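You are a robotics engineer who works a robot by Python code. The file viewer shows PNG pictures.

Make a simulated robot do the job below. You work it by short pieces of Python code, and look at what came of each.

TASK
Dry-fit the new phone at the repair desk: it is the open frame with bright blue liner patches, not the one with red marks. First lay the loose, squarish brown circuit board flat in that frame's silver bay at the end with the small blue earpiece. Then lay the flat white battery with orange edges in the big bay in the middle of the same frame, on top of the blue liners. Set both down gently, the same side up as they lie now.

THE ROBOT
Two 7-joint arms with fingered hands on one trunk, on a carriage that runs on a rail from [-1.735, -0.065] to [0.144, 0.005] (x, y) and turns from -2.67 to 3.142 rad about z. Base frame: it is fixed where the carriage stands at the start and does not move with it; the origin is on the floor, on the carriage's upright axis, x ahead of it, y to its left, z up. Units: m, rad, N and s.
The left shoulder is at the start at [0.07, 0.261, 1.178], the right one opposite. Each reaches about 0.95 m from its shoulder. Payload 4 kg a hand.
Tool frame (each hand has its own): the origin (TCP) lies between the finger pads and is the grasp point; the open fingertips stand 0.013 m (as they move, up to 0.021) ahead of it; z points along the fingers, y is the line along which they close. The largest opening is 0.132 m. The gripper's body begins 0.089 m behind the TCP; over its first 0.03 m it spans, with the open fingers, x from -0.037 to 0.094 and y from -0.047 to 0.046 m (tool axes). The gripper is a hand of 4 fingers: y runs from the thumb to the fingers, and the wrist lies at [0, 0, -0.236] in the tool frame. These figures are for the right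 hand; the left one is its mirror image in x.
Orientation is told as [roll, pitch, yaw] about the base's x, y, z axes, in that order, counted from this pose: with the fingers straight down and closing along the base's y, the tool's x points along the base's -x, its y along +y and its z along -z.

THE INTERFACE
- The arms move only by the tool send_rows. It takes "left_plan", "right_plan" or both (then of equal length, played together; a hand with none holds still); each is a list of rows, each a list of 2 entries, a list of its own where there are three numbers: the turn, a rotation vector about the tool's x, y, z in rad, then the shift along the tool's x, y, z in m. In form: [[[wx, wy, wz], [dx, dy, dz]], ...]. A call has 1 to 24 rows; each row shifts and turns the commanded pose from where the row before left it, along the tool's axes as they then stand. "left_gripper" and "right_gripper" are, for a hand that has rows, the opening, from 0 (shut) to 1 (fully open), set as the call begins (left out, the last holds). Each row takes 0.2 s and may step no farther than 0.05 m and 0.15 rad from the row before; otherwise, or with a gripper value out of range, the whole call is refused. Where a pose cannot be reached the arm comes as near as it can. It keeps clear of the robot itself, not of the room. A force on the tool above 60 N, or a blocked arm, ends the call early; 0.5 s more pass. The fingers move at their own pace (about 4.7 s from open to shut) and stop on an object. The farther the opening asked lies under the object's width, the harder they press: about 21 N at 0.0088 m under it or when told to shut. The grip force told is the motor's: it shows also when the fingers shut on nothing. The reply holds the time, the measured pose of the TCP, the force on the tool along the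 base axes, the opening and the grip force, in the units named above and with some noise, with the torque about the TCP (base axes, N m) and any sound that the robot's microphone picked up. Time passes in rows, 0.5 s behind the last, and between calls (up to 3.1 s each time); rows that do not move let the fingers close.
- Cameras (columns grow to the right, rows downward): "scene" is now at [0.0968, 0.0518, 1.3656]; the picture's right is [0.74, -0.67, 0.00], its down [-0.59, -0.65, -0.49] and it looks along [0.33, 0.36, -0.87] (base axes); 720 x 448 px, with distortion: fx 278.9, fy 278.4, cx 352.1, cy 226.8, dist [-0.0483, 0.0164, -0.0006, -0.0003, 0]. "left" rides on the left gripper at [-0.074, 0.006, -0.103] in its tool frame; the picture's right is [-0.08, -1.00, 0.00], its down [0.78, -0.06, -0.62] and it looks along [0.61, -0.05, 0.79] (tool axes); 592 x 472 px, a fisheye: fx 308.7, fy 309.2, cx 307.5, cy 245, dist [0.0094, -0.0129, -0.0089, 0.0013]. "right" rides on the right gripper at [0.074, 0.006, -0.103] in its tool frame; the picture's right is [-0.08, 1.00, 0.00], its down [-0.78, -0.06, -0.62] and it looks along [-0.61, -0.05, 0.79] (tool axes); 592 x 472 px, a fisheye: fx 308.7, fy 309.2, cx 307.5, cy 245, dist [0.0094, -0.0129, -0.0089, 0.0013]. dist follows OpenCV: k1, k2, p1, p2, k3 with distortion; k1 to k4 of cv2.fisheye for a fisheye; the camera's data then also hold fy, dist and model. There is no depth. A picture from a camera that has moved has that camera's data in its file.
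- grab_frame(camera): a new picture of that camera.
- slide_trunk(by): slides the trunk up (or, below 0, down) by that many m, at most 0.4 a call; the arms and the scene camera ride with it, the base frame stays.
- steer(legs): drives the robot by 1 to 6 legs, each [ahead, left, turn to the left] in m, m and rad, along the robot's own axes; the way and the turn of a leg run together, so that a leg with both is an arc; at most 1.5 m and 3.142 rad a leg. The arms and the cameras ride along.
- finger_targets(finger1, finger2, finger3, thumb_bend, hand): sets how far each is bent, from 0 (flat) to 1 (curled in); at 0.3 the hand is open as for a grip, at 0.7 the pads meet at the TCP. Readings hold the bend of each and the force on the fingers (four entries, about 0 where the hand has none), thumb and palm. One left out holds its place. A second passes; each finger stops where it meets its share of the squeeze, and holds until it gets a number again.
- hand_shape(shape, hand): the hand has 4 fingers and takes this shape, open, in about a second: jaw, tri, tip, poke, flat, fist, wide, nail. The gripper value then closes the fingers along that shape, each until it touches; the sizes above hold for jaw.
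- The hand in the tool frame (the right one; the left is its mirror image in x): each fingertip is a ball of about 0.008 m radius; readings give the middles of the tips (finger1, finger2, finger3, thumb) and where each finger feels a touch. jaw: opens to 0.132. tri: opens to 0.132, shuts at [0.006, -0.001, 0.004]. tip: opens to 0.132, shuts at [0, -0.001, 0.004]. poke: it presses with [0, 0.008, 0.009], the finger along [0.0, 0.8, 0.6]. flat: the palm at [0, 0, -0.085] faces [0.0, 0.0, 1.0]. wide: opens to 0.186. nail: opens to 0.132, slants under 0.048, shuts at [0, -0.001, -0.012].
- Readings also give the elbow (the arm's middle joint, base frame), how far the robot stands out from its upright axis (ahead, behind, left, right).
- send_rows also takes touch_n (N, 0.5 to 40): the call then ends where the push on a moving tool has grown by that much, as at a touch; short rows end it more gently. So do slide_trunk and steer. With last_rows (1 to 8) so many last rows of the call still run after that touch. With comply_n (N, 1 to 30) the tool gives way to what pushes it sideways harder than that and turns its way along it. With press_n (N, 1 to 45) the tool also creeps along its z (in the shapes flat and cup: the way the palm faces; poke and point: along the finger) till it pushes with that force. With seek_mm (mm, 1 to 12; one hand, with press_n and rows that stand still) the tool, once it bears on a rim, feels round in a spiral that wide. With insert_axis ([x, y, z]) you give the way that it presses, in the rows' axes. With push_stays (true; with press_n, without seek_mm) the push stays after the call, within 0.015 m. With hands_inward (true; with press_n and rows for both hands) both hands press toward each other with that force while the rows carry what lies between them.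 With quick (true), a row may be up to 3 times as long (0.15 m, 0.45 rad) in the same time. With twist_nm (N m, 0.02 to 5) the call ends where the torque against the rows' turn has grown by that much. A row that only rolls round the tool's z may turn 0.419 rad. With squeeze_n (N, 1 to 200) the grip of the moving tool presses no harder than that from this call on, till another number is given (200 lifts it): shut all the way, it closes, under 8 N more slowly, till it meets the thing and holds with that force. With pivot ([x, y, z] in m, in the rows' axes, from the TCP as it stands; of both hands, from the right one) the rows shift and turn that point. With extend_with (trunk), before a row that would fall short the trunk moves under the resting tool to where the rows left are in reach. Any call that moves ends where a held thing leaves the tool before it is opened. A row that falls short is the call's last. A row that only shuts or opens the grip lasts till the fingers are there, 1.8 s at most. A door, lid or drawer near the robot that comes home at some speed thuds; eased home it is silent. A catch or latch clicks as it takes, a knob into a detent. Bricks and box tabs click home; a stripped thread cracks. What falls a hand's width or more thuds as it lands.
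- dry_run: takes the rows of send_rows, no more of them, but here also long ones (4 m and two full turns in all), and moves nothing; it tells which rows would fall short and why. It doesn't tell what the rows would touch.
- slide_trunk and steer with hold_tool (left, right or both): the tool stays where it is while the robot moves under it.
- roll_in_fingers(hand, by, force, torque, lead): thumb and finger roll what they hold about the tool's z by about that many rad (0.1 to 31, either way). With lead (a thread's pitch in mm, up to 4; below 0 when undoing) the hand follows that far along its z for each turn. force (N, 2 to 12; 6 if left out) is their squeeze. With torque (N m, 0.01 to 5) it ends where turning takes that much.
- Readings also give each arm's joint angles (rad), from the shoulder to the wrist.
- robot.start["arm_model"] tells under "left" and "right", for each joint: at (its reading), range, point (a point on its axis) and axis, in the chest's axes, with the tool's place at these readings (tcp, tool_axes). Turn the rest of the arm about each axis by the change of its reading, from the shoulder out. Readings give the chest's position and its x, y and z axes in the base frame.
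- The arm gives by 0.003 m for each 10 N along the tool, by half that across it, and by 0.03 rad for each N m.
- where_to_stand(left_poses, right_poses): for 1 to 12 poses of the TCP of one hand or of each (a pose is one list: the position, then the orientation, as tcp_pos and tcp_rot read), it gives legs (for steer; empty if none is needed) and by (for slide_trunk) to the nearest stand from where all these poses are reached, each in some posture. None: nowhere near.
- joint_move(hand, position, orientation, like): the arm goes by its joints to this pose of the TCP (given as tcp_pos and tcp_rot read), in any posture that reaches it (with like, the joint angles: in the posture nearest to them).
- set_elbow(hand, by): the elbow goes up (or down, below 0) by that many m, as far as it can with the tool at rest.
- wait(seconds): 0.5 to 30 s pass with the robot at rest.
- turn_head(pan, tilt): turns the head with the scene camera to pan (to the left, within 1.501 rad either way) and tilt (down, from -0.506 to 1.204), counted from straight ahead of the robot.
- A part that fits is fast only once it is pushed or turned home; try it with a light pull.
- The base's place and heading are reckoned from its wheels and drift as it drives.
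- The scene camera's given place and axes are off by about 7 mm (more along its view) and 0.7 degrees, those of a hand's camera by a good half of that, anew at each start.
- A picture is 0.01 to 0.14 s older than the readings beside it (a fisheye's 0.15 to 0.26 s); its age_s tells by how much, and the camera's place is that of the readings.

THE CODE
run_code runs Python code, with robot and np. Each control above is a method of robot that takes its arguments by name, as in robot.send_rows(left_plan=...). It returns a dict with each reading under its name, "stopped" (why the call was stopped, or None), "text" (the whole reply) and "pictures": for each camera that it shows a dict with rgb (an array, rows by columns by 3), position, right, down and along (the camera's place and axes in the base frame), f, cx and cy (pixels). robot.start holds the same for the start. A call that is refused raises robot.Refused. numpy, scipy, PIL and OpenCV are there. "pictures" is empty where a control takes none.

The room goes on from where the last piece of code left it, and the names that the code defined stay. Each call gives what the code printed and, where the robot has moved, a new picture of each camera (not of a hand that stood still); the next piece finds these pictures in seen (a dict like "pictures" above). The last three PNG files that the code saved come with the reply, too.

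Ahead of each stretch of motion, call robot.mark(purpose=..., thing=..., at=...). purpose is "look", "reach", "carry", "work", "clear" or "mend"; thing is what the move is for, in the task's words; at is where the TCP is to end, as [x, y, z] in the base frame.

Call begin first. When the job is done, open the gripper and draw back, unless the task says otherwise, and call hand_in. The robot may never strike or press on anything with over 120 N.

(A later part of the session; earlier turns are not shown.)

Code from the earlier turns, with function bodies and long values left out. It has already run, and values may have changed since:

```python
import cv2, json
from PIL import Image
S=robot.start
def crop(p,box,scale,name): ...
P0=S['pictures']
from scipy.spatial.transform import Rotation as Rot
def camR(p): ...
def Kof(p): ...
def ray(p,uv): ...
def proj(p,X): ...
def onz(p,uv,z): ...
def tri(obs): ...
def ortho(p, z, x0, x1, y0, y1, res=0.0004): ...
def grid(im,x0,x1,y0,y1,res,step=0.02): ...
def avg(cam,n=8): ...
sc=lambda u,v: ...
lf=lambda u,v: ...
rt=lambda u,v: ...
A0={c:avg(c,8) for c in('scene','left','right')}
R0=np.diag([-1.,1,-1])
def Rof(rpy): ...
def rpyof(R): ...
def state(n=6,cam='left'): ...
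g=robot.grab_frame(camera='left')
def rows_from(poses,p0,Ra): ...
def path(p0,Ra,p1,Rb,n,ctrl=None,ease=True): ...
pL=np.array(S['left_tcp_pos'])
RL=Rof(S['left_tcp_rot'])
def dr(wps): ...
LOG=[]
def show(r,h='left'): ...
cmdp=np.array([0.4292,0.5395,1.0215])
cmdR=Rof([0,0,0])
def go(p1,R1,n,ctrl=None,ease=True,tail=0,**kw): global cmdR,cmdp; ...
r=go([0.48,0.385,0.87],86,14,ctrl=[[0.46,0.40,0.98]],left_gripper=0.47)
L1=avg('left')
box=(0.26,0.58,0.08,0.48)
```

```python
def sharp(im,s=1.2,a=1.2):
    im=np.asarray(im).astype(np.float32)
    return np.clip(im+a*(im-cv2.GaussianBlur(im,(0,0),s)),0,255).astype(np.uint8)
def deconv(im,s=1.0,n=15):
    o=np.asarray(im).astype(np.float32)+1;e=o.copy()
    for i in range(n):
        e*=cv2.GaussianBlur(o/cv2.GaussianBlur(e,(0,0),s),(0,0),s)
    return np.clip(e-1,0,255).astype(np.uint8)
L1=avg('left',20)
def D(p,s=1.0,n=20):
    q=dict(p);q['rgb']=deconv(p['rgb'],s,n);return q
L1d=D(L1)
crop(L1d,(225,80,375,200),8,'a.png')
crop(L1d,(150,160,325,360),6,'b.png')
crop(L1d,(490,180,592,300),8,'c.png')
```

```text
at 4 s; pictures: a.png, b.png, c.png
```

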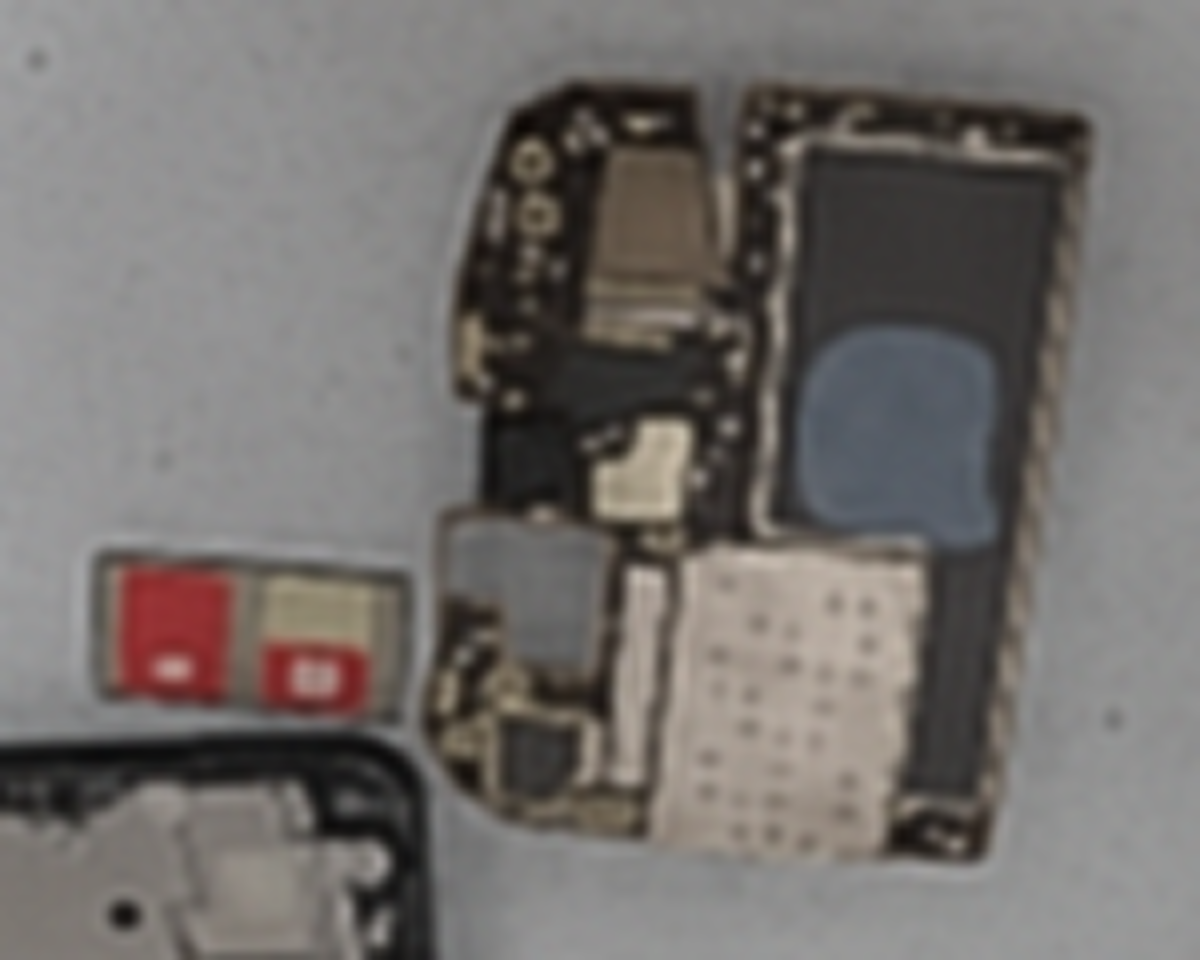

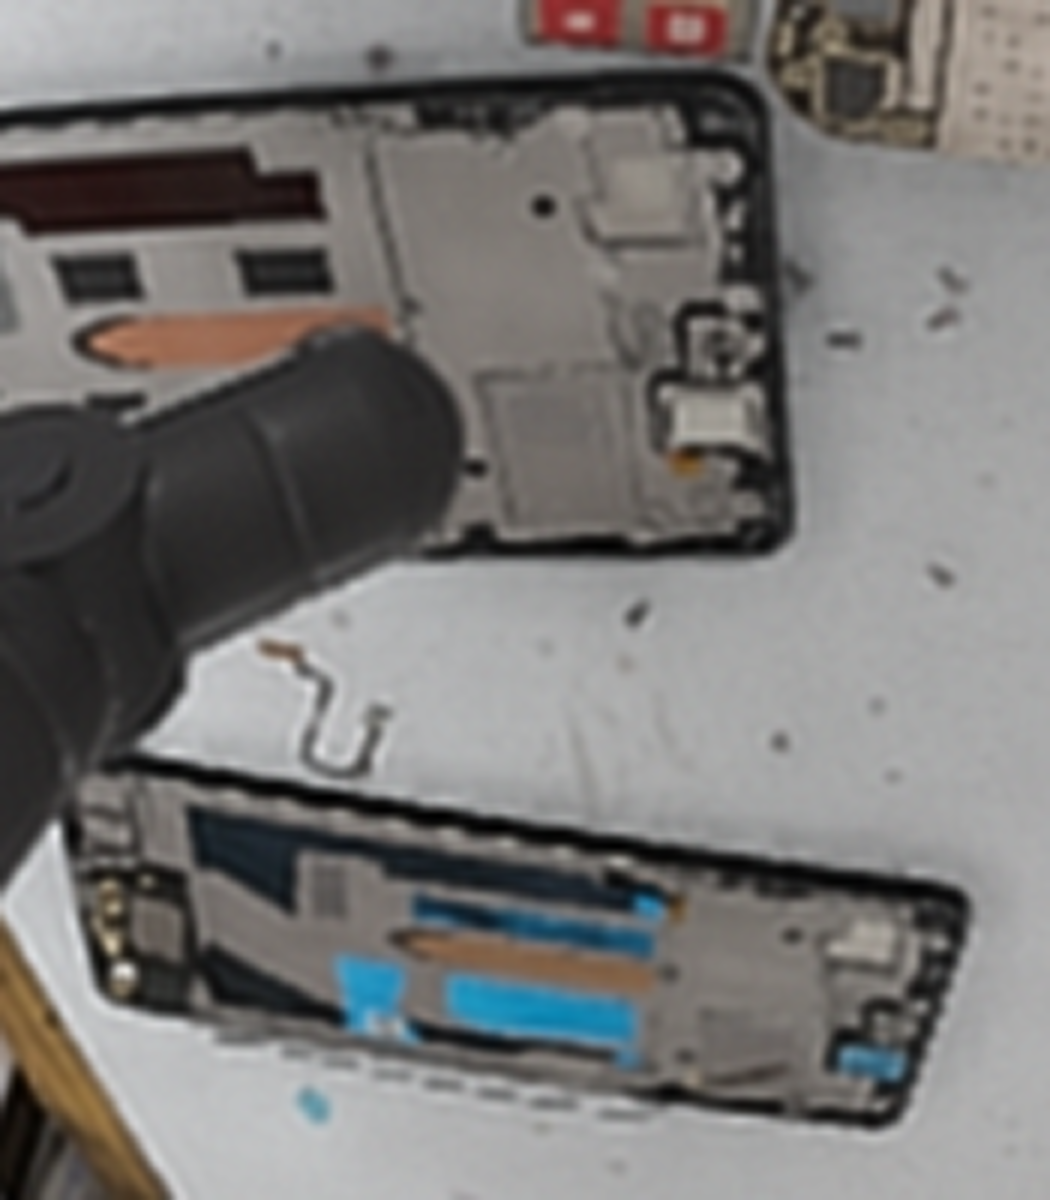

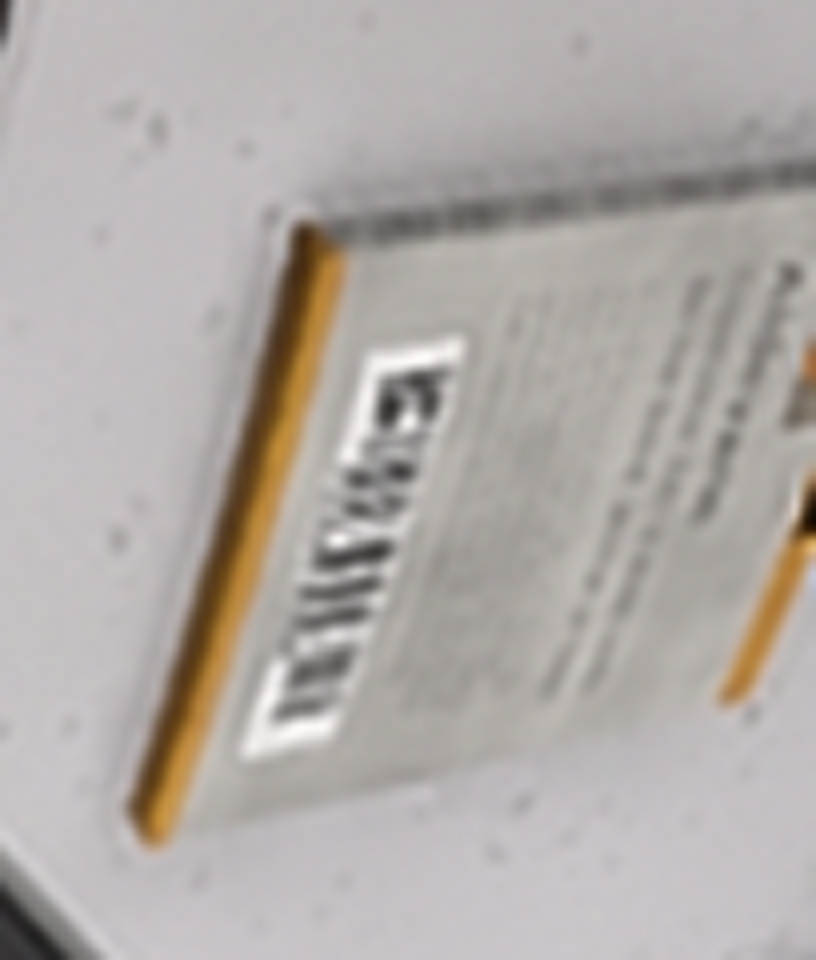

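```python
from scipy.optimize import least_squares
VIEWS={'S0':('scene',A0['scene']),'R0':('right',A0['right']),'L0':('left',D(A0['left'],1.0,12)),'L1':('left',L1d)}
CAL={c:np.zeros(6) for c in('scene','left','right')};VC={}
def corr(p,c,v=None):
    c=np.array(c,float)
    if v is not None:c=c+v
    R=camR(p);q=dict(p);q['position']=p['position']+R@c[:3];R2=R@Rot.from_rotvec(c[3:]).as_matrix()
    q['right'],q['down'],q['along']=R2.T;return q
def V(n): c,p=VIEWS[n];return corr(p,CAL[c],VC.get(n))
def patch(p,X,h,res):
    n=int(round(h/res));o=np.arange(n,-n-1,-1)*res
    XX,YY=np.meshgrid(X[0]+o,X[1]+o,indexing='ij')
    uv=proj(p,np.c_[XX.ravel(),YY.ravel(),np.full(XX.size,X[2])]).astype(np.float32)
    return cv2.remap(np.asarray(p['rgb']),uv[:,0].reshape(XX.shape),uv[:,1].reshape(XX.shape),cv2.INTER_CUBIC).astype(np.float32)
def match(pref,p,X,h=0.008,srch=0.008,res=0.0003,blur=0.0007):
    a=cv2.GaussianBlur(patch(pref,X,h,res),(0,0),blur/res);b=cv2.GaussianBlur(patch(p,X,h+srch,res),(0,0),blur/res)
    m=cv2.matchTemplate(b,a,cv2.TM_CCOEFF_NORMED);i,j=np.unravel_index(m.argmax(),m.shape)
    if i in(0,m.shape[0]-1) or j in(0,m.shape[1]-1):return None,0
    di=(m[i-1,j]-m[i+1,j])/(2*(m[i-1,j]-2*m[i,j]+m[i+1,j])-1e-12);dj=(m[i,j-1]-m[i,j+1])/(2*(m[i,j-1]-2*m[i,j]+m[i,j+1])-1e-12)
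    c=(m.shape[0]-1)/2
    return proj(p,[X[0]-(i+di-c)*res,X[1]-(j+dj-c)*res,X[2]])[0],m[i,j]
o2=lambda u,v:np.array([0.58-v*0.0004,0.48-u*0.0004,0.76])
FE={}
def addf(n,X,ref,grp,h=0.007): FE[n]=dict(X=np.array(X,float),ref=ref,uv=proj(V(ref),X)[0],grp=grp,h=h,obs={})
for n,(u,v),g_,h in [('scr1',(370,251),'s',.008),('scr2',(491,251),'s',.005),('scr3',(511,368),'s',.005),('scr4',(579,316),'s',.005),('wire',(540,515),'s',.008),('wire2',(575,495),'s',.009),('blue',(865,586),'s',.011),('sp1',(236,678),'s',.005),('sp2',(958,518),'s',.007),('sp3',(44,595),'s',.005),
  ('sim',(261,362),None,.009),('blob',(213,200),None,.013),('bc1',(140,165),None,.006),('bc2',(318,175),None,.006),
  ('r1',(358,478),None,.009),('r2',(358,551),None,.009),('r3',(335,671),None,.012),('r4',(386,560),None,.006),('r5',(334,383),None,.004),('r6',(440,343),None,.005),
  ('ear',(803,286),None,.008),('b1',(765,485),None,.009),('b2',(742,522),None,.009),('b3',(687,383),None,.007),('b4',(645,585),None,.009),('b5',(772,403),None,.009),('b6',(705,318),None,.004)]:
    addf(n,o2(u,v),'L1',g_,h)
addf('barc',onz(L1,(490+350/8,180+545/8),0.823)[0],'L1',None,0.02)
def rematch(srch=0.008,thr=0.8,views=None,names=None):
    for n,f in FE.items():
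        if names and n not in names:continue
        pr=V(f['ref']);X=onz(pr,f['uv'],f['X'][2])[0];f['obs'][f['ref']]=f['uv']
        for vn in (views or VIEWS):
            if vn==f['ref'] or vn in f.get('skip',()):continue
            uv,q=match(pr,V(vn),X,f['h'],srch)
            if q>thr and 3<uv[0]<VIEWS[vn][1]['rgb'].shape[1]-3 and 3<uv[1]<VIEWS[vn][1]['rgb'].shape[0]-3:f['obs'][vn]=uv
            else:f['obs'].pop(vn,None)
ZS=0.757;EXTRA=[]
def BA(verbose=True):
    global ZS
    names=[n for n in FE if len(FE[n]['obs'])>1];cams=list(CAL);vs=list(VIEWS)
    x0=np.r_[np.concatenate([CAL[c] for c in cams]),np.concatenate([VC.get(v,np.zeros(6)) for v in vs]),ZS,np.concatenate([FE[n]['X'] for n in names])]
    k=18+6*len(vs)
    idx={v:[i for i,n in enumerate(names) if v in FE[n]['obs']] for v in vs}
    ob={v:np.array([FE[names[i]]['obs'][v] for i in idx[v]]) for v in vs}
    def res(x):
        X=x[k+1:].reshape(-1,3);out=[]
        for j,v in enumerate(vs):
            c,p=VIEWS[v];ci=cams.index(c)
            if idx[v]:out.append(((proj(corr(p,x[6*ci:6*ci+6],x[18+6*j:24+6*j]),X[idx[v]])-ob[v])/0.3).ravel())
            out.append(x[18+6*j:24+6*j]/np.r_[[.0004]*3,[.0012]*3])
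        for ci,c in enumerate(cams):
            out.append(x[6*ci:6*ci+6]/(np.r_[.004,.004,.006,[.007]*3]*(1 if c=='scene' else .6)))
        out.append(np.array([(X[i,2]-x[k])/0.0004 for i,n in enumerate(names) if FE[n]['grp']=='s']))
        for e in EXTRA:out.append(e(x,k))
        return np.concatenate(out)
    so=least_squares(res,x0,loss='soft_l1',f_scale=2,x_scale=0.001);x=so.x
    sd=np.sqrt(np.diag(np.linalg.inv(so.jac.T@so.jac)))
    for ci,c in enumerate(cams):CAL[c]=x[6*ci:6*ci+6];print(c,CAL[c],sd[6*ci:6*ci+6])
    for j,v in enumerate(vs):VC[v]=x[18+6*j:24+6*j]
    ZS=x[k];print('ZS',ZS,sd[k],'cost',so.cost)
    for i,n in enumerate(names):
        FE[n]['X']=x[k+1+3*i:k+4+3*i]
        if verbose:print(n,FE[n]['X'],{v:round(float(np.linalg.norm(proj(V(v),FE[n]['X'])[0]-uv)),1) for v,uv in FE[n]['obs'].items()})
rematch(0.012);BA(False);rematch(0.004,0.75);BA()
```

```text
scene [-0.0015 -0.     -0.0109  0.0089  0.0011  0.0042] [0.0031 0.0033 0.0042 0.0047 0.0043 0.0044]
left [ 0.0007 -0.0008  0.0056 -0.0025 -0.0035  0.0009] [0.0008 0.0017 0.0022 0.002  0.0025 0.0026]
right [ 0.0003  0.0017  0.0003 -0.0013  0.0039 -0.001 ] [0.002  0.002  0.0025 0.0037 0.0037 0.0033]
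ZS 0.7611105255918743 0.003003281589710763 cost 38.58122675995928
scene [-0.0007  0.0003 -0.0159  0.0076  0.0001  0.0053] [0.003  0.0032 0.0041 0.0046 0.0042 0.0043]
left [ 0.0002 -0.0003  0.0049 -0.0037 -0.002   0.0007] [0.0008 0.0016 0.0021 0.002  0.0024 0.0026]
right [ 0.0011  0.0009  0.0006 -0.001   0.0025 -0.0011] [0.0021 0.0019 0.0025 0.0037 0.0034 0.0033]
ZS 0.7613249117201965 0.002922233647148616 cost 17.78934208350857
scr1 [0.4792 0.3313 0.7612] {'L1': 0.1, 'R0': 0.1, 'L0': 0.1}
scr2 [0.479  0.2841 0.7614] {'L1': 0.1, 'R0': 0.2, 'L0': 0.0}
scr3 [0.4333 0.2765 0.7615] {'L1': 0.1, 'S0': 0.1, 'R0': 0.1, 'L0': 0.1}
scr4 [0.4535 0.2498 0.7615] {'L1': 0.1, 'S0': 0.1, 'R0': 0.1, 'L0': 0.1}
wire [0.3755 0.265  0.7612] {'L1': 0.1, 'L0': 0.0, 'S0': 0.2}
wire2 [0.3834 0.2513 0.7613] {'L1': 0.0, 'L0': 0.0}
blue [0.3471 0.1372 0.7614] {'L1': 0.0, 'S0': 0.1, 'L0': 0.1}
sp1 [0.3123 0.3845 0.7612] {'L1': 0.2, 'L0': 0.3}
sp2 [0.3734 0.1003 0.7612] {'L1': 0.1, 'S0': 0.1, 'L0': 0.0}
sp3 [0.3453 0.4594 0.7612] {'L1': 0.2, 'L0': 0.3}
sim [0.436  0.3742 0.7611] {'L1': 0.1, 'L0': 0.1}
blob [0.499  0.3941 0.7657] {'L1': 0.2, 'L0': 0.4}
bc1 [0.513  0.4211 0.761 ] {'L1': 0.2, 'S0': 0.3, 'R0': 0.1, 'L0': 0.3}
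bc2 [0.5088 0.3519 0.7618] {'L1': 0.1, 'S0': 0.3, 'R0': 0.1, 'L0': 0.1}
r1 [0.3913 0.3376 0.7633] {'L1': 0.0, 'S0': 0.1, 'L0': 0.1}
r2 [0.363  0.3377 0.7633] {'L1': 0.0, 'S0': 0.0, 'L0': 0.0}
r3 [0.317  0.347  0.7638] {'L1': 0.0, 'L0': 0.1}
r4 [0.3596 0.3269 0.7634] {'L1': 0.0, 'S0': 0.1, 'L0': 0.0}
r5 [0.428  0.3465 0.7629] {'L1': 0.0, 'S0': 0.0, 'R0': 0.1, 'L0': 0.0}
r6 [0.4441 0.3081 0.7666] {'L1': 0.1, 'L0': 0.1}
ear [0.4652 0.1685 0.7663] {'L1': 0.0, 'L0': 0.1}
b1 [0.3881 0.1794 0.7634] {'L1': 0.2, 'L0': 0.1, 'S0': 0.4}
b2 [0.3736 0.1885 0.7635] {'L1': 0.0, 'L0': 0.0}
b3 [0.4277 0.2096 0.7634] {'L1': 0.1, 'L0': 0.2, 'S0': 0.5, 'R0': 0.2}
b4 [0.3494 0.2265 0.7637] {'L1': 0.0, 'S0': 0.0, 'L0': 0.1}
b5 [0.4197 0.1768 0.7634] {'L1': 0.1, 'S0': 0.2, 'L0': 0.1}
b6 [0.4526 0.2025 0.7633] {'L1': 0.1, 'S0': 0.1, 'R0': 0.4, 'L0': 0.2}
at 4 s; pictures: none, as the robot has not moved
```

```python
def lortho(p,c,ang,z,hx,hy,res=0.0002,step=0.01,gr=True):
    a=np.radians(ang);ex=np.array([np.cos(a),np.sin(a)]);ey=np.array([-np.sin(a),np.cos(a)])
    xs=np.arange(hx,-hx,-res);ys=np.arange(hy,-hy,-res)
    XX,YY=np.meshgrid(xs,ys,indexing='ij')
    W=np.array(c[:2])+XX.ravel()[:,None]*ex+YY.ravel()[:,None]*ey
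    uv=proj(p,np.c_[W,np.full(XX.size,z)]).astype(np.float32)
    im=cv2.remap(np.asarray(p['rgb']),uv[:,0].reshape(XX.shape),uv[:,1].reshape(XX.shape),cv2.INTER_CUBIC)
    return grid(im,-hx,hx,-hy,hy,res,step) if gr else im
FC=np.array([0.398,0.193]);FA=-10.5
Image.fromarray(np.hstack([lortho(V(v),FC,FA,ZS+0.002,0.095,0.05) for v in('L0','L1','R0')])).save('a.png')
BC=np.array([0.487,0.388]);BAng=-3.3
Image.fromarray(np.hstack([lortho(V(v),BC,BAng,ZS+0.001,0.06,0.05) for v in('L0','L1','R0')])).save('b.png')
```

```text
at 4 s; pictures: a.png, b.png
```

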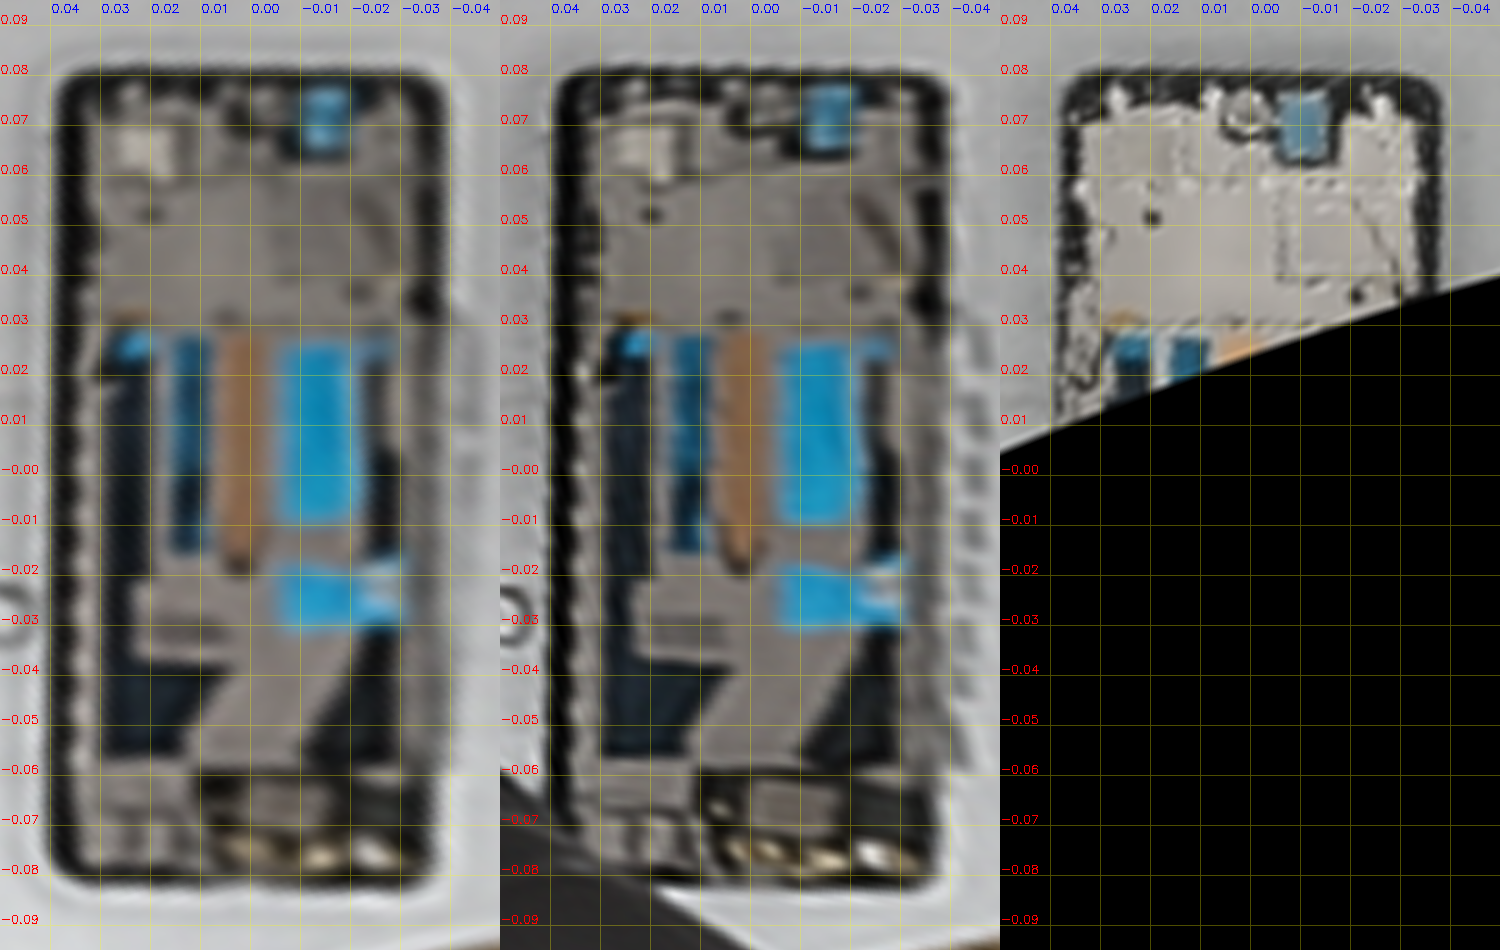

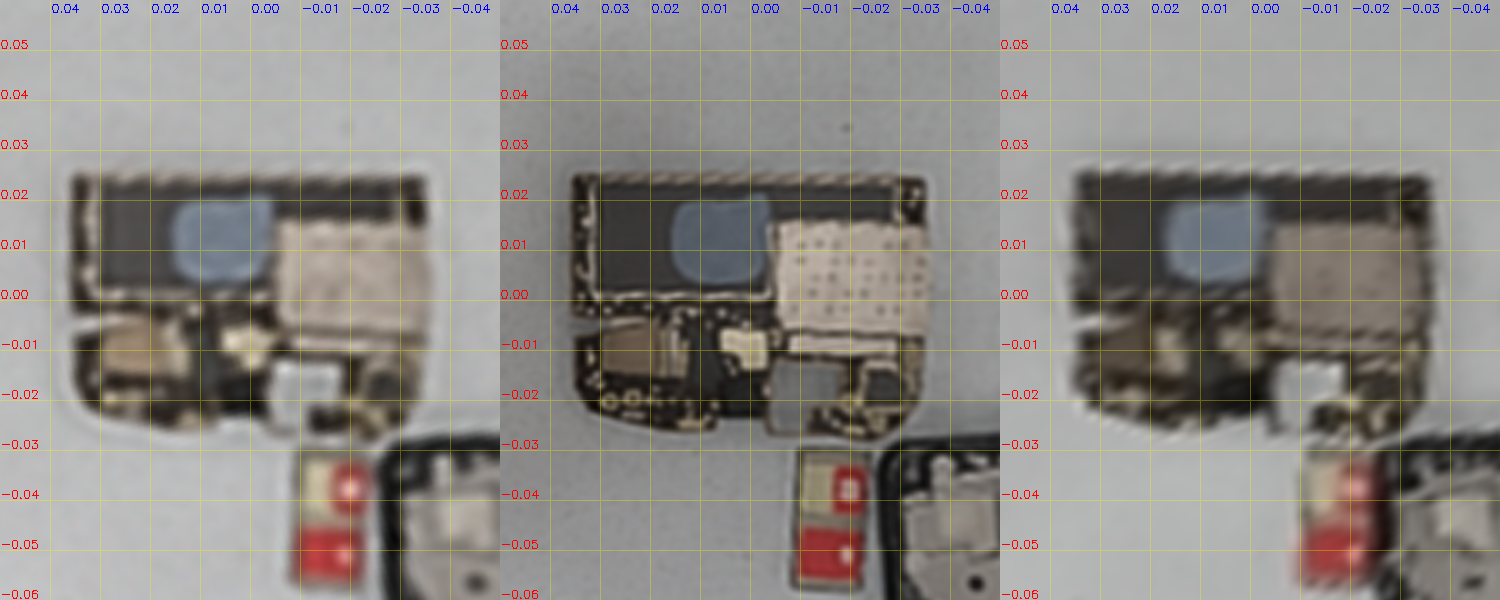

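```python
r=LOG[-1]
def tipsW(r):
    return np.array(r['left_tcp_pos'])+np.array(r['left_fingertips'])@Rof(r['left_tcp_rot']).T
def tipimg(p,r,box,scale,name):
    x0,y0,x1,y1=box
    im=np.asarray(p['rgb'])[y0:y1,x0:x1].astype(np.float32)
    im=(255*(im/255)**0.6).astype(np.uint8)
    im=cv2.resize(im,None,fx=scale,fy=scale,interpolation=cv2.INTER_CUBIC)
    for T in tipsW(r):
        d=T-p['position'];d/=np.linalg.norm(d);a=np.cross(d,[0.1,0.2,1]);a/=np.linalg.norm(a);b=np.cross(d,a)
        t=np.linspace(0,2*np.pi,24)[:,None]
        for u,v in proj(p,np.vstack([T,T+0.008*(np.cos(t)*a+np.sin(t)*b)])):
            cv2.circle(im,(int((u-x0+.5)*scale),int((v-y0+.5)*scale)),1,(255,0,0),-1)
    Image.fromarray(im).save(name)
tipimg(V('L1'),r,(20,150,560,400),3,'a.png')
Sx=corr(avg('scene'),CAL['scene']);Rx=corr(avg('right'),CAL['right'])
tipimg(Sx,r,(320,100,420,200),8,'b.png')
tipimg(Rx,r,(470,0,592,130),7,'c.png')
```

```text
at 4 s; pictures: a.png, b.png, c.png
```

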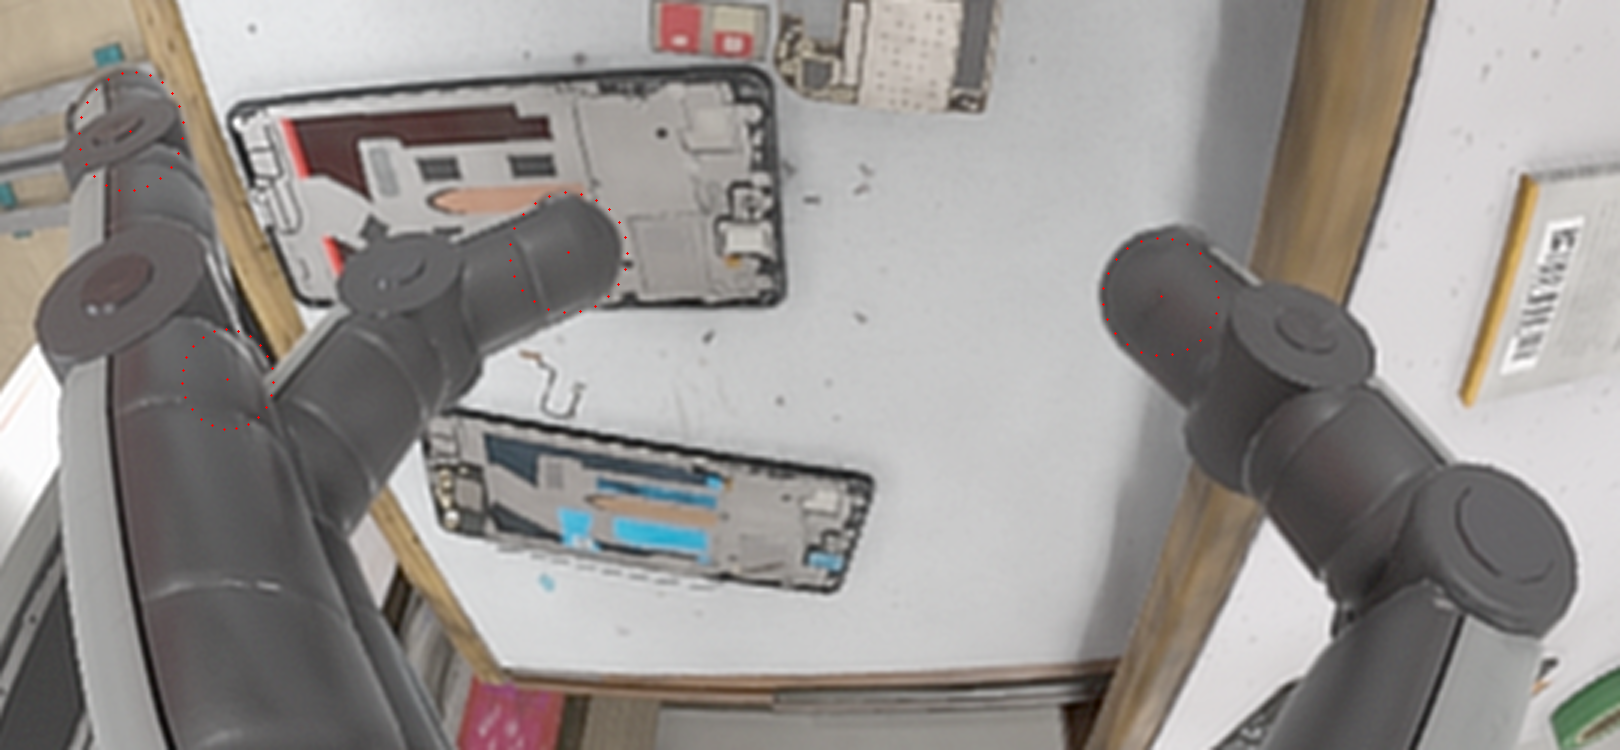

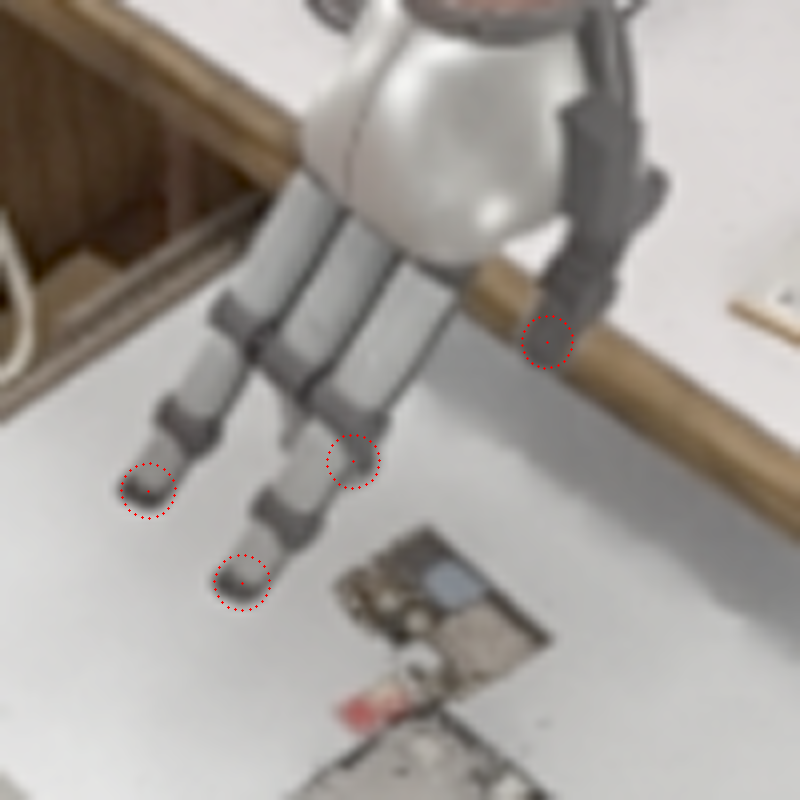

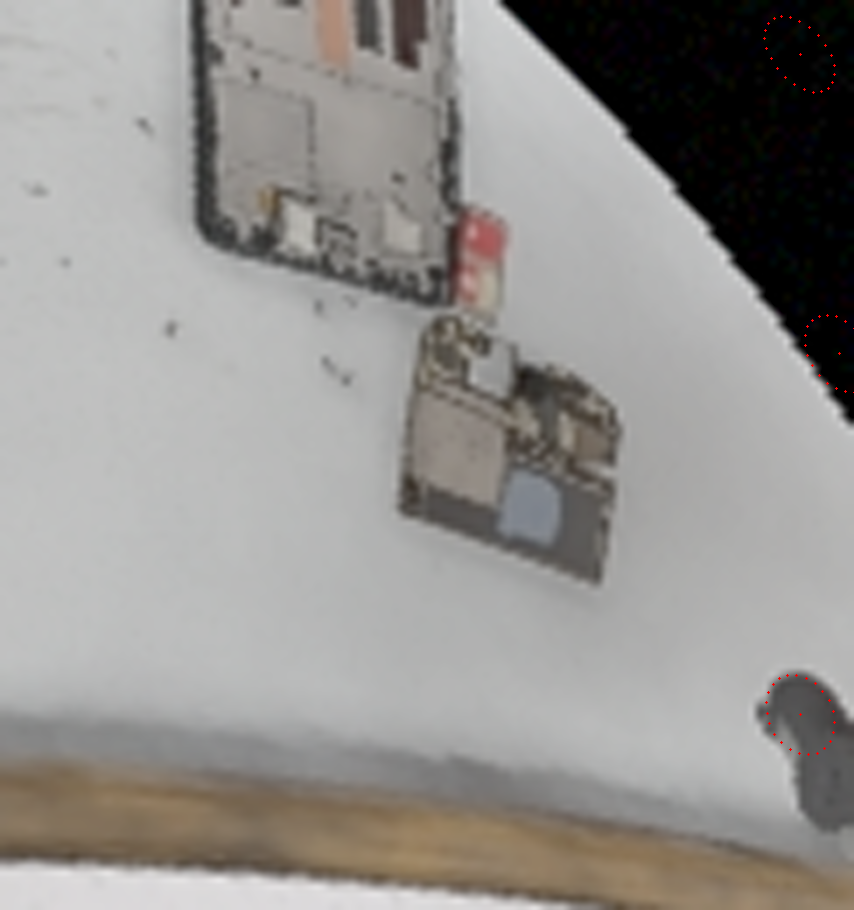

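```python
robot.mark(purpose='reach',thing='brown circuit board',at=[0.487,0.390,0.768])
r=go([0.488,0.390,0.788],86.7,6)
VIEWS['L2']=('left',D(avg('left',20)));R2=r
Image.fromarray(lortho(V('L2'),BC,BAng,ZS+0.001,0.06,0.05,res=0.000125)).save('a.png')
tipimg(V('L2'),r,(150,130,480,330),4,'b.png')
print(tipsW(r))
```

```text
stopped: None t 5.8
  left_tcp_pos [0.4863, 0.3896, 0.7884]
  left_tcp_rot [0.001, 0.002, 1.509]
  left_wrist_force [-0.3, 1.1, -0.3]
  left_ft_torque [0.05, 0.0, 0.01]
  left_gripper_width 0.0617
  left_grip_force 0.0
  left_shape nail
  left_bend [0.02, 0.52, 0.02, 0.42]
  left_finger forces [0.0, 0.1, 0.1, 0.0, 0.0, 0.0]
  left_fingertips [[-0.0233, 0.0998, -0.0099], [-0.0003, 0.0388, -0.0015], [0.0224, 0.1, -0.0099], [-0.0002, -0.0412, -0.0034]]
  left_joint angles [0.651, 1.054, -0.763, 1.716, -1.974, 1.59, 0.421]
  left_elbow [0.2113, 0.5729, 1.0288]
  left joints allow a turn about the tool's z of [3.491, -2.793]
  chest position [0.0008, -0.0005, 1.179]
[[0.3881 0.419  0.7984]
 [0.4476 0.3923 0.7899]
 [0.3851 0.3734 0.7984]
 [0.5274 0.3873 0.7918]]
at 6 s; pictures: scene, left, a.png, b.png
```

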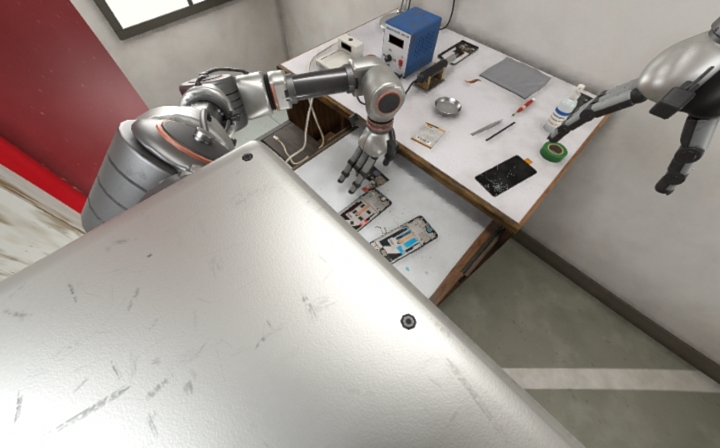

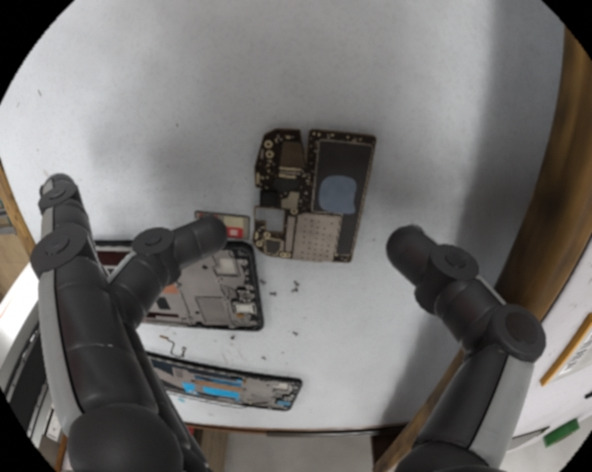

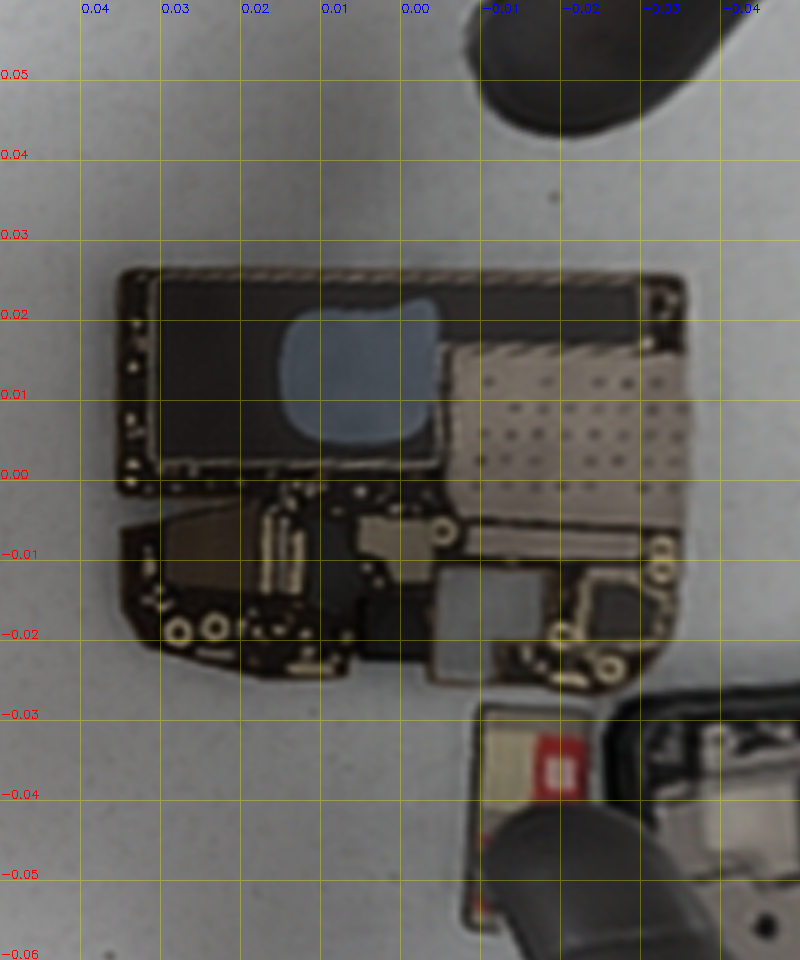

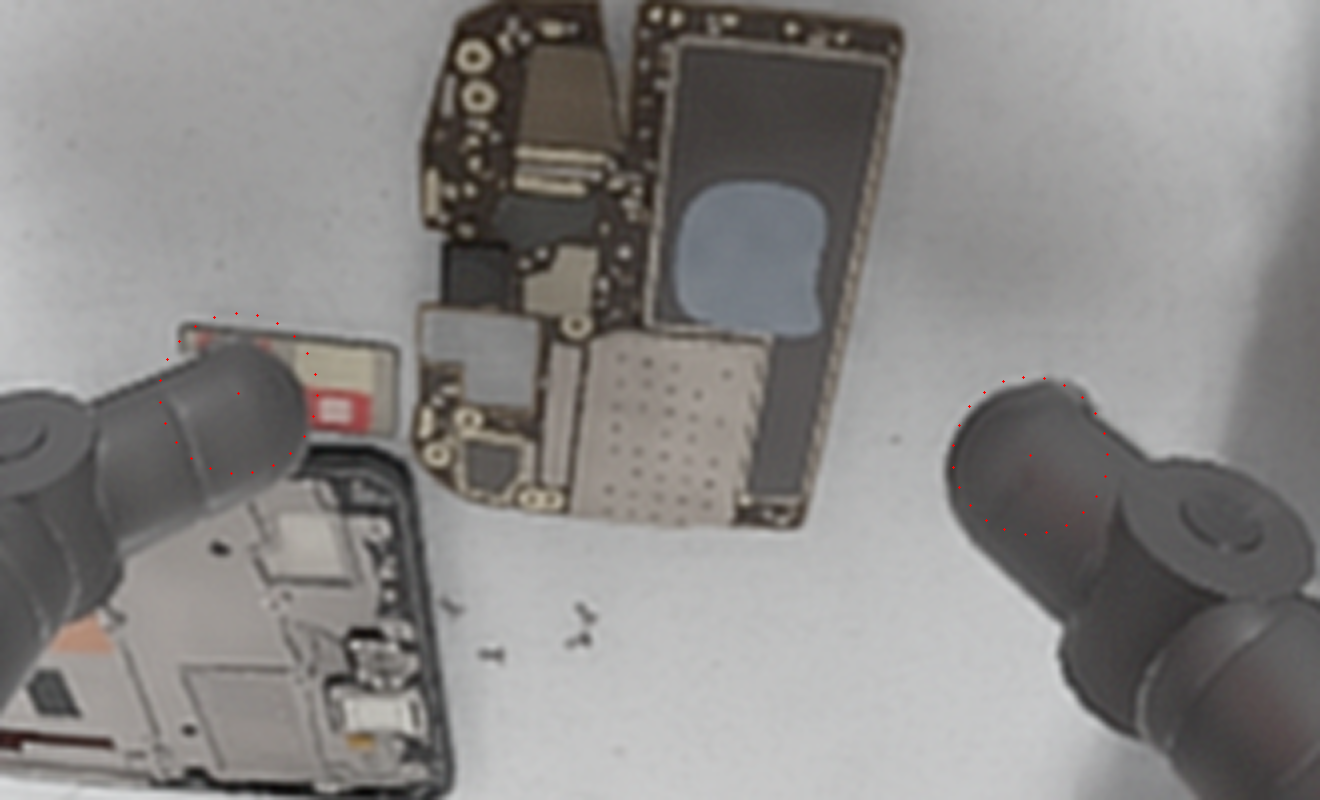

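```python
pl=P0['left'];Rt=Rof(S['left_tcp_rot']);cam_t=Rt.T@(pl['position']-np.array(S['left_tcp_pos']));cam_R=Rt.T@camR(pl)
print(cam_t,cam_R)
def tcp_of(p):
    R=camR(p)@cam_R.T;return p['position']-R@cam_t,R
for v in('L0','L1','L2'):
    t_,R_=tcp_of(VIEWS[v][1]);print(v,t_,rpyof(R_))
t_,R_=tcp_of(R2['pictures']['left']) if R2['pictures'] else (None,np.eye(3));print(t_,rpyof(R_))
tt=lambda u,v:(150+(u+.5)/4-.5,130+(v+.5)/4-.5)
for n,(u,v),z,h,g_ in [('ring',(476,76),.001,.005,None),('ring2',(436,453),.001,.003,None),('ring3',(540,498),.001,.003,None),('ring4',(576,325),.001,.0025,None),('conn',(560,170),.002,.005,None),('shc',(680,45),.003,.003,None),('blob2',(752,215),.003,.011,None),('dots',(670,440),.003,.007,None),('sim2',(340,385),.001,.005,None),('scr5',(491,655),0,.003,'s'),('hole',(480,350),.001,.007,None)]:
    addf(n,onz(V('L2'),tt(u,v),ZS+z)[0],'L2',g_,h);FE[n]['skip']=('S0','R0','L0')
rematch(0.004,0.8);BA(False);rematch(0.002,0.8);BA()
print(VC)
```

```text
[-0.0748  0.007  -0.1026] [[-0.0761  0.7853  0.6144]
 [-0.9971 -0.0591 -0.048 ]
 [-0.0014 -0.6163  0.7875]]
L0 [0.4289 0.5398 1.0213] [0.002 0.    0.001]
L1 [0.4807 0.3862 0.869 ] [0.0009 0.0007 1.5016]
L2 [0.4881 0.3889 0.789 ] [0.0033 0.0014 1.5113]
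None [3.1416 0.     3.1416]
scene [-0.001  -0.0001 -0.0153  0.008   0.0006  0.0058] [0.0031 0.0032 0.0039 0.0045 0.0042 0.0044]
left [ 0.0003 -0.0008  0.005  -0.0026 -0.003   0.0004] [0.0007 0.0016 0.0021 0.0017 0.0023 0.0026]
right [ 0.0008  0.0013  0.0007 -0.0014  0.0031 -0.0007] [0.0019 0.002  0.0025 0.0037 0.0035 0.0033]
ZS 0.7609700970332169 0.0027746894402082864 cost 22.477919315638957
scene [-0.001   0.     -0.0154  0.0082  0.0006  0.0059] [0.0031 0.0032 0.0039 0.0045 0.0042 0.0044]
left [ 0.0003 -0.0008  0.005  -0.0026 -0.0029  0.0005] [0.0007 0.0016 0.0021 0.0017 0.0023 0.0026]
right [ 0.0008  0.0014  0.0006 -0.0014  0.0031 -0.0008] [0.0019 0.002  0.0025 0.0037 0.0035 0.0033]
ZS 0.7609526141037984 0.002777258623276741 cost 23.03242904142786
scr1 [0.4797 0.3317 0.7609] {'L1': 0.1, 'R0': 0.1, 'L0': 0.1, 'L2': 0.0}
scr2 [0.4795 0.2845 0.761 ] {'L1': 0.1, 'R0': 0.2, 'L0': 0.0, 'L2': 0.1}
scr3 [0.4337 0.2769 0.7613] {'L1': 0.1, 'S0': 0.1, 'R0': 0.1, 'L0': 0.1, 'L2': 0.3}
scr4 [0.454  0.2502 0.7612] {'L1': 0.1, 'S0': 0.1, 'R0': 0.1, 'L0': 0.1, 'L2': 0.1}
wire [0.3761 0.2656 0.7609] {'L1': 0.0, 'L0': 0.1, 'L2': 0.1}
wire2 [0.384  0.252  0.7608] {'L1': 0.2, 'L0': 0.1, 'L2': 0.2}
blue [0.3475 0.1379 0.7609] {'L1': 0.1, 'S0': 0.0, 'L0': 0.1}
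sp1 [0.313  0.385  0.7609] {'L1': 0.2, 'L0': 0.3}
sp2 [0.3738 0.1009 0.7608] {'L1': 0.1, 'S0': 0.1, 'L0': 0.1, 'L2': 0.0}
sp3 [0.3461 0.4598 0.7607] {'L1': 0.2, 'L0': 0.3, 'L2': 0.2}
sim [0.4366 0.3745 0.7608] {'L1': 0.1, 'L0': 0.1}
blob [0.4996 0.3944 0.7655] {'L1': 0.2, 'L0': 0.4, 'L2': 0.0}
bc1 [0.5136 0.4214 0.7612] {'L1': 0.1, 'S0': 0.3, 'R0': 0.1, 'L0': 0.3, 'L2': 0.1}
bc2 [0.5093 0.3523 0.7618] {'L1': 0.1, 'S0': 0.2, 'R0': 0.1, 'L0': 0.1, 'L2': 0.1}
r1 [0.3919 0.3381 0.7631] {'L1': 0.0, 'S0': 0.1, 'L0': 0.1}
r2 [0.3637 0.3383 0.7631] {'L1': 0.0, 'S0': 0.0, 'L0': 0.0}
r3 [0.3176 0.3475 0.7633] {'L1': 0.0, 'L0': 0.1}
r4 [0.3602 0.3275 0.7632] {'L1': 0.0, 'S0': 0.1, 'L0': 0.0}
r5 [0.4286 0.347  0.7627] {'L1': 0.1, 'S0': 0.1, 'R0': 0.1, 'L0': 0.1, 'L2': 0.1}
r6 [0.4445 0.308  0.7656] {'L1': 0.1, 'L0': 0.1, 'L2': 0.0}
ear [0.4654 0.1692 0.766 ] {'L1': 0.1, 'L0': 0.0, 'L2': 0.1}
b1 [0.3884 0.1803 0.7631] {'L1': 0.1, 'L0': 0.1, 'L2': 0.0}
b2 [0.3742 0.1896 0.7635] {'L1': 0.0, 'L0': 0.0, 'L2': 0.0}
b3 [0.4279 0.211  0.7637] {'L1': 0.2, 'L0': 0.1, 'L2': 0.2}
b4 [0.3499 0.2271 0.7633] {'L1': 0.0, 'S0': 0.0, 'L0': 0.1}
b5 [0.42   0.1773 0.763 ] {'L1': 0.1, 'S0': 0.1, 'L0': 0.1, 'L2': 0.0}
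b6 [0.453  0.2028 0.7628] {'L1': 0.0, 'S0': 0.2, 'R0': 0.3, 'L0': 0.1, 'L2': 0.1}
ring [0.4692 0.415  0.761 ] {'L2': 0.0, 'L1': 0.0}
ring2 [0.4618 0.3652 0.7633] {'L2': 0.2, 'L1': 0.4}
shc [0.4909 0.4196 0.7637] {'L2': 0.0, 'L1': 0.0}
blob2 [0.4998 0.3992 0.7625] {'L2': 0.1, 'L1': 0.1}
sim2 [0.4495 0.3738 0.7605] {'L2': 0.1, 'L1': 0.1}
scr5 [0.4661 0.3251 0.761 ] {'L2': 0.1, 'L1': 0.1}
hole [0.468  0.3803 0.7621] {'L2': 0.2, 'L1': 0.3}
{'S0': array([-0.    ,  0.    , -0.    ,  0.0002,  0.    ,  0.0002]), 'R0': array([ 0.    ,  0.    ,  0.    , -0.0001,  0.0002, -0.0001]), 'L0': array([ 0.    , -0.0001,  0.0001, -0.0003,  0.0004, -0.0006]), 'L1': array([ 0.0004,  0.0002,  0.0001, -0.0004, -0.0002,  0.0032]), 'L2': array([-0.0004, -0.0002, -0.0002,  0.0005, -0.0004, -0.0015])}
at 6 s; pictures: none, as the robot has not moved
```

```python
Z=[[0,0,0],[0,0,0]]
r=go([0.4878,0.3905,0.7725],86.7,3)
r=robot.send_rows(left_plan=[Z]*5,press_n=3);show(r)
p=D(avg('left',10));print(tcp_of(p)[0],rpyof(tcp_of(p)[1]))
VIEWS['L3']=('left',p)
tipimg(V('L3'),r,(150,130,480,330),4,'b.png')
```

```text
stopped: None t 6.8
  left_tcp_pos [0.4869, 0.3896, 0.7727]
  left_tcp_rot [0.001, 0.002, 1.508]
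  left_wrist_force [-0.7, 0.4, 0.7]
  left_ft_torque [-0.04, 0.01, 0.0]
  left_gripper_width 0.0617
  left_grip_force 0.0
  left_shape nail
  left_bend [0.02, 0.52, 0.02, 0.42]
  left_finger forces [0.0, 0.0, 0.0, 0.0, 0.0, 0.1]
  left_fingertips [[-0.0233, 0.0998, -0.0099], [-0.0003, 0.0388, -0.0015], [0.0224, 0.1, -0.0099], [-0.0002, -0.0412, -0.0034]]
  left_joint angles [0.634, 1.045, -0.771, 1.693, -1.991, 1.559, 0.407]
  left_elbow [0.2085, 0.5717, 1.0274]
  left joints allow a turn about the tool's z of [3.491, -2.967]
  chest position [0.0008, -0.0005, 1.179]
stopped: None t 8.1
  left_tcp_pos [0.4873, 0.3908, 0.7677]
  left_tcp_rot [-0.002, 0.002, 1.508]
  left_wrist_force [0.5, 0.7, 1.7]
  left_mean force [0.14, -0.06, 0.4]
  left_ft_torque [0.04, -0.1, 0.02]
  left_gripper_width 0.0617
  left_grip_force 0.0
  left_shape nail
  left_bend [0.02, 0.52, 0.02, 0.42]
  left_finger forces [0.0, 0.1, 0.1, 0.0, 2.3, 0.0]
  left_fingertips [[-0.0233, 0.0998, -0.0099], [-0.0003, 0.0388, -0.0015], [0.0224, 0.1, -0.0099], [-0.0002, -0.0412, -0.0034]]
  left_touch [None, None, None, [0.0001, -0.0418, 0.008]]
  left_joint angles [0.628, 1.042, -0.775, 1.688, -1.997, 1.548, 0.407]
  left_elbow [0.2103, 0.5707, 1.0256]
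  left joints allow a turn about the tool's z of [3.491, -2.967]
  chest position [0.0005, -0.0007, 1.179]
  right_mean force [0.16, -0.12, 0.31]
[0.4887 0.3909 0.768 ] [0.0004 0.0014 1.51  ]
at 8 s; pictures: scene, left, b.png
```

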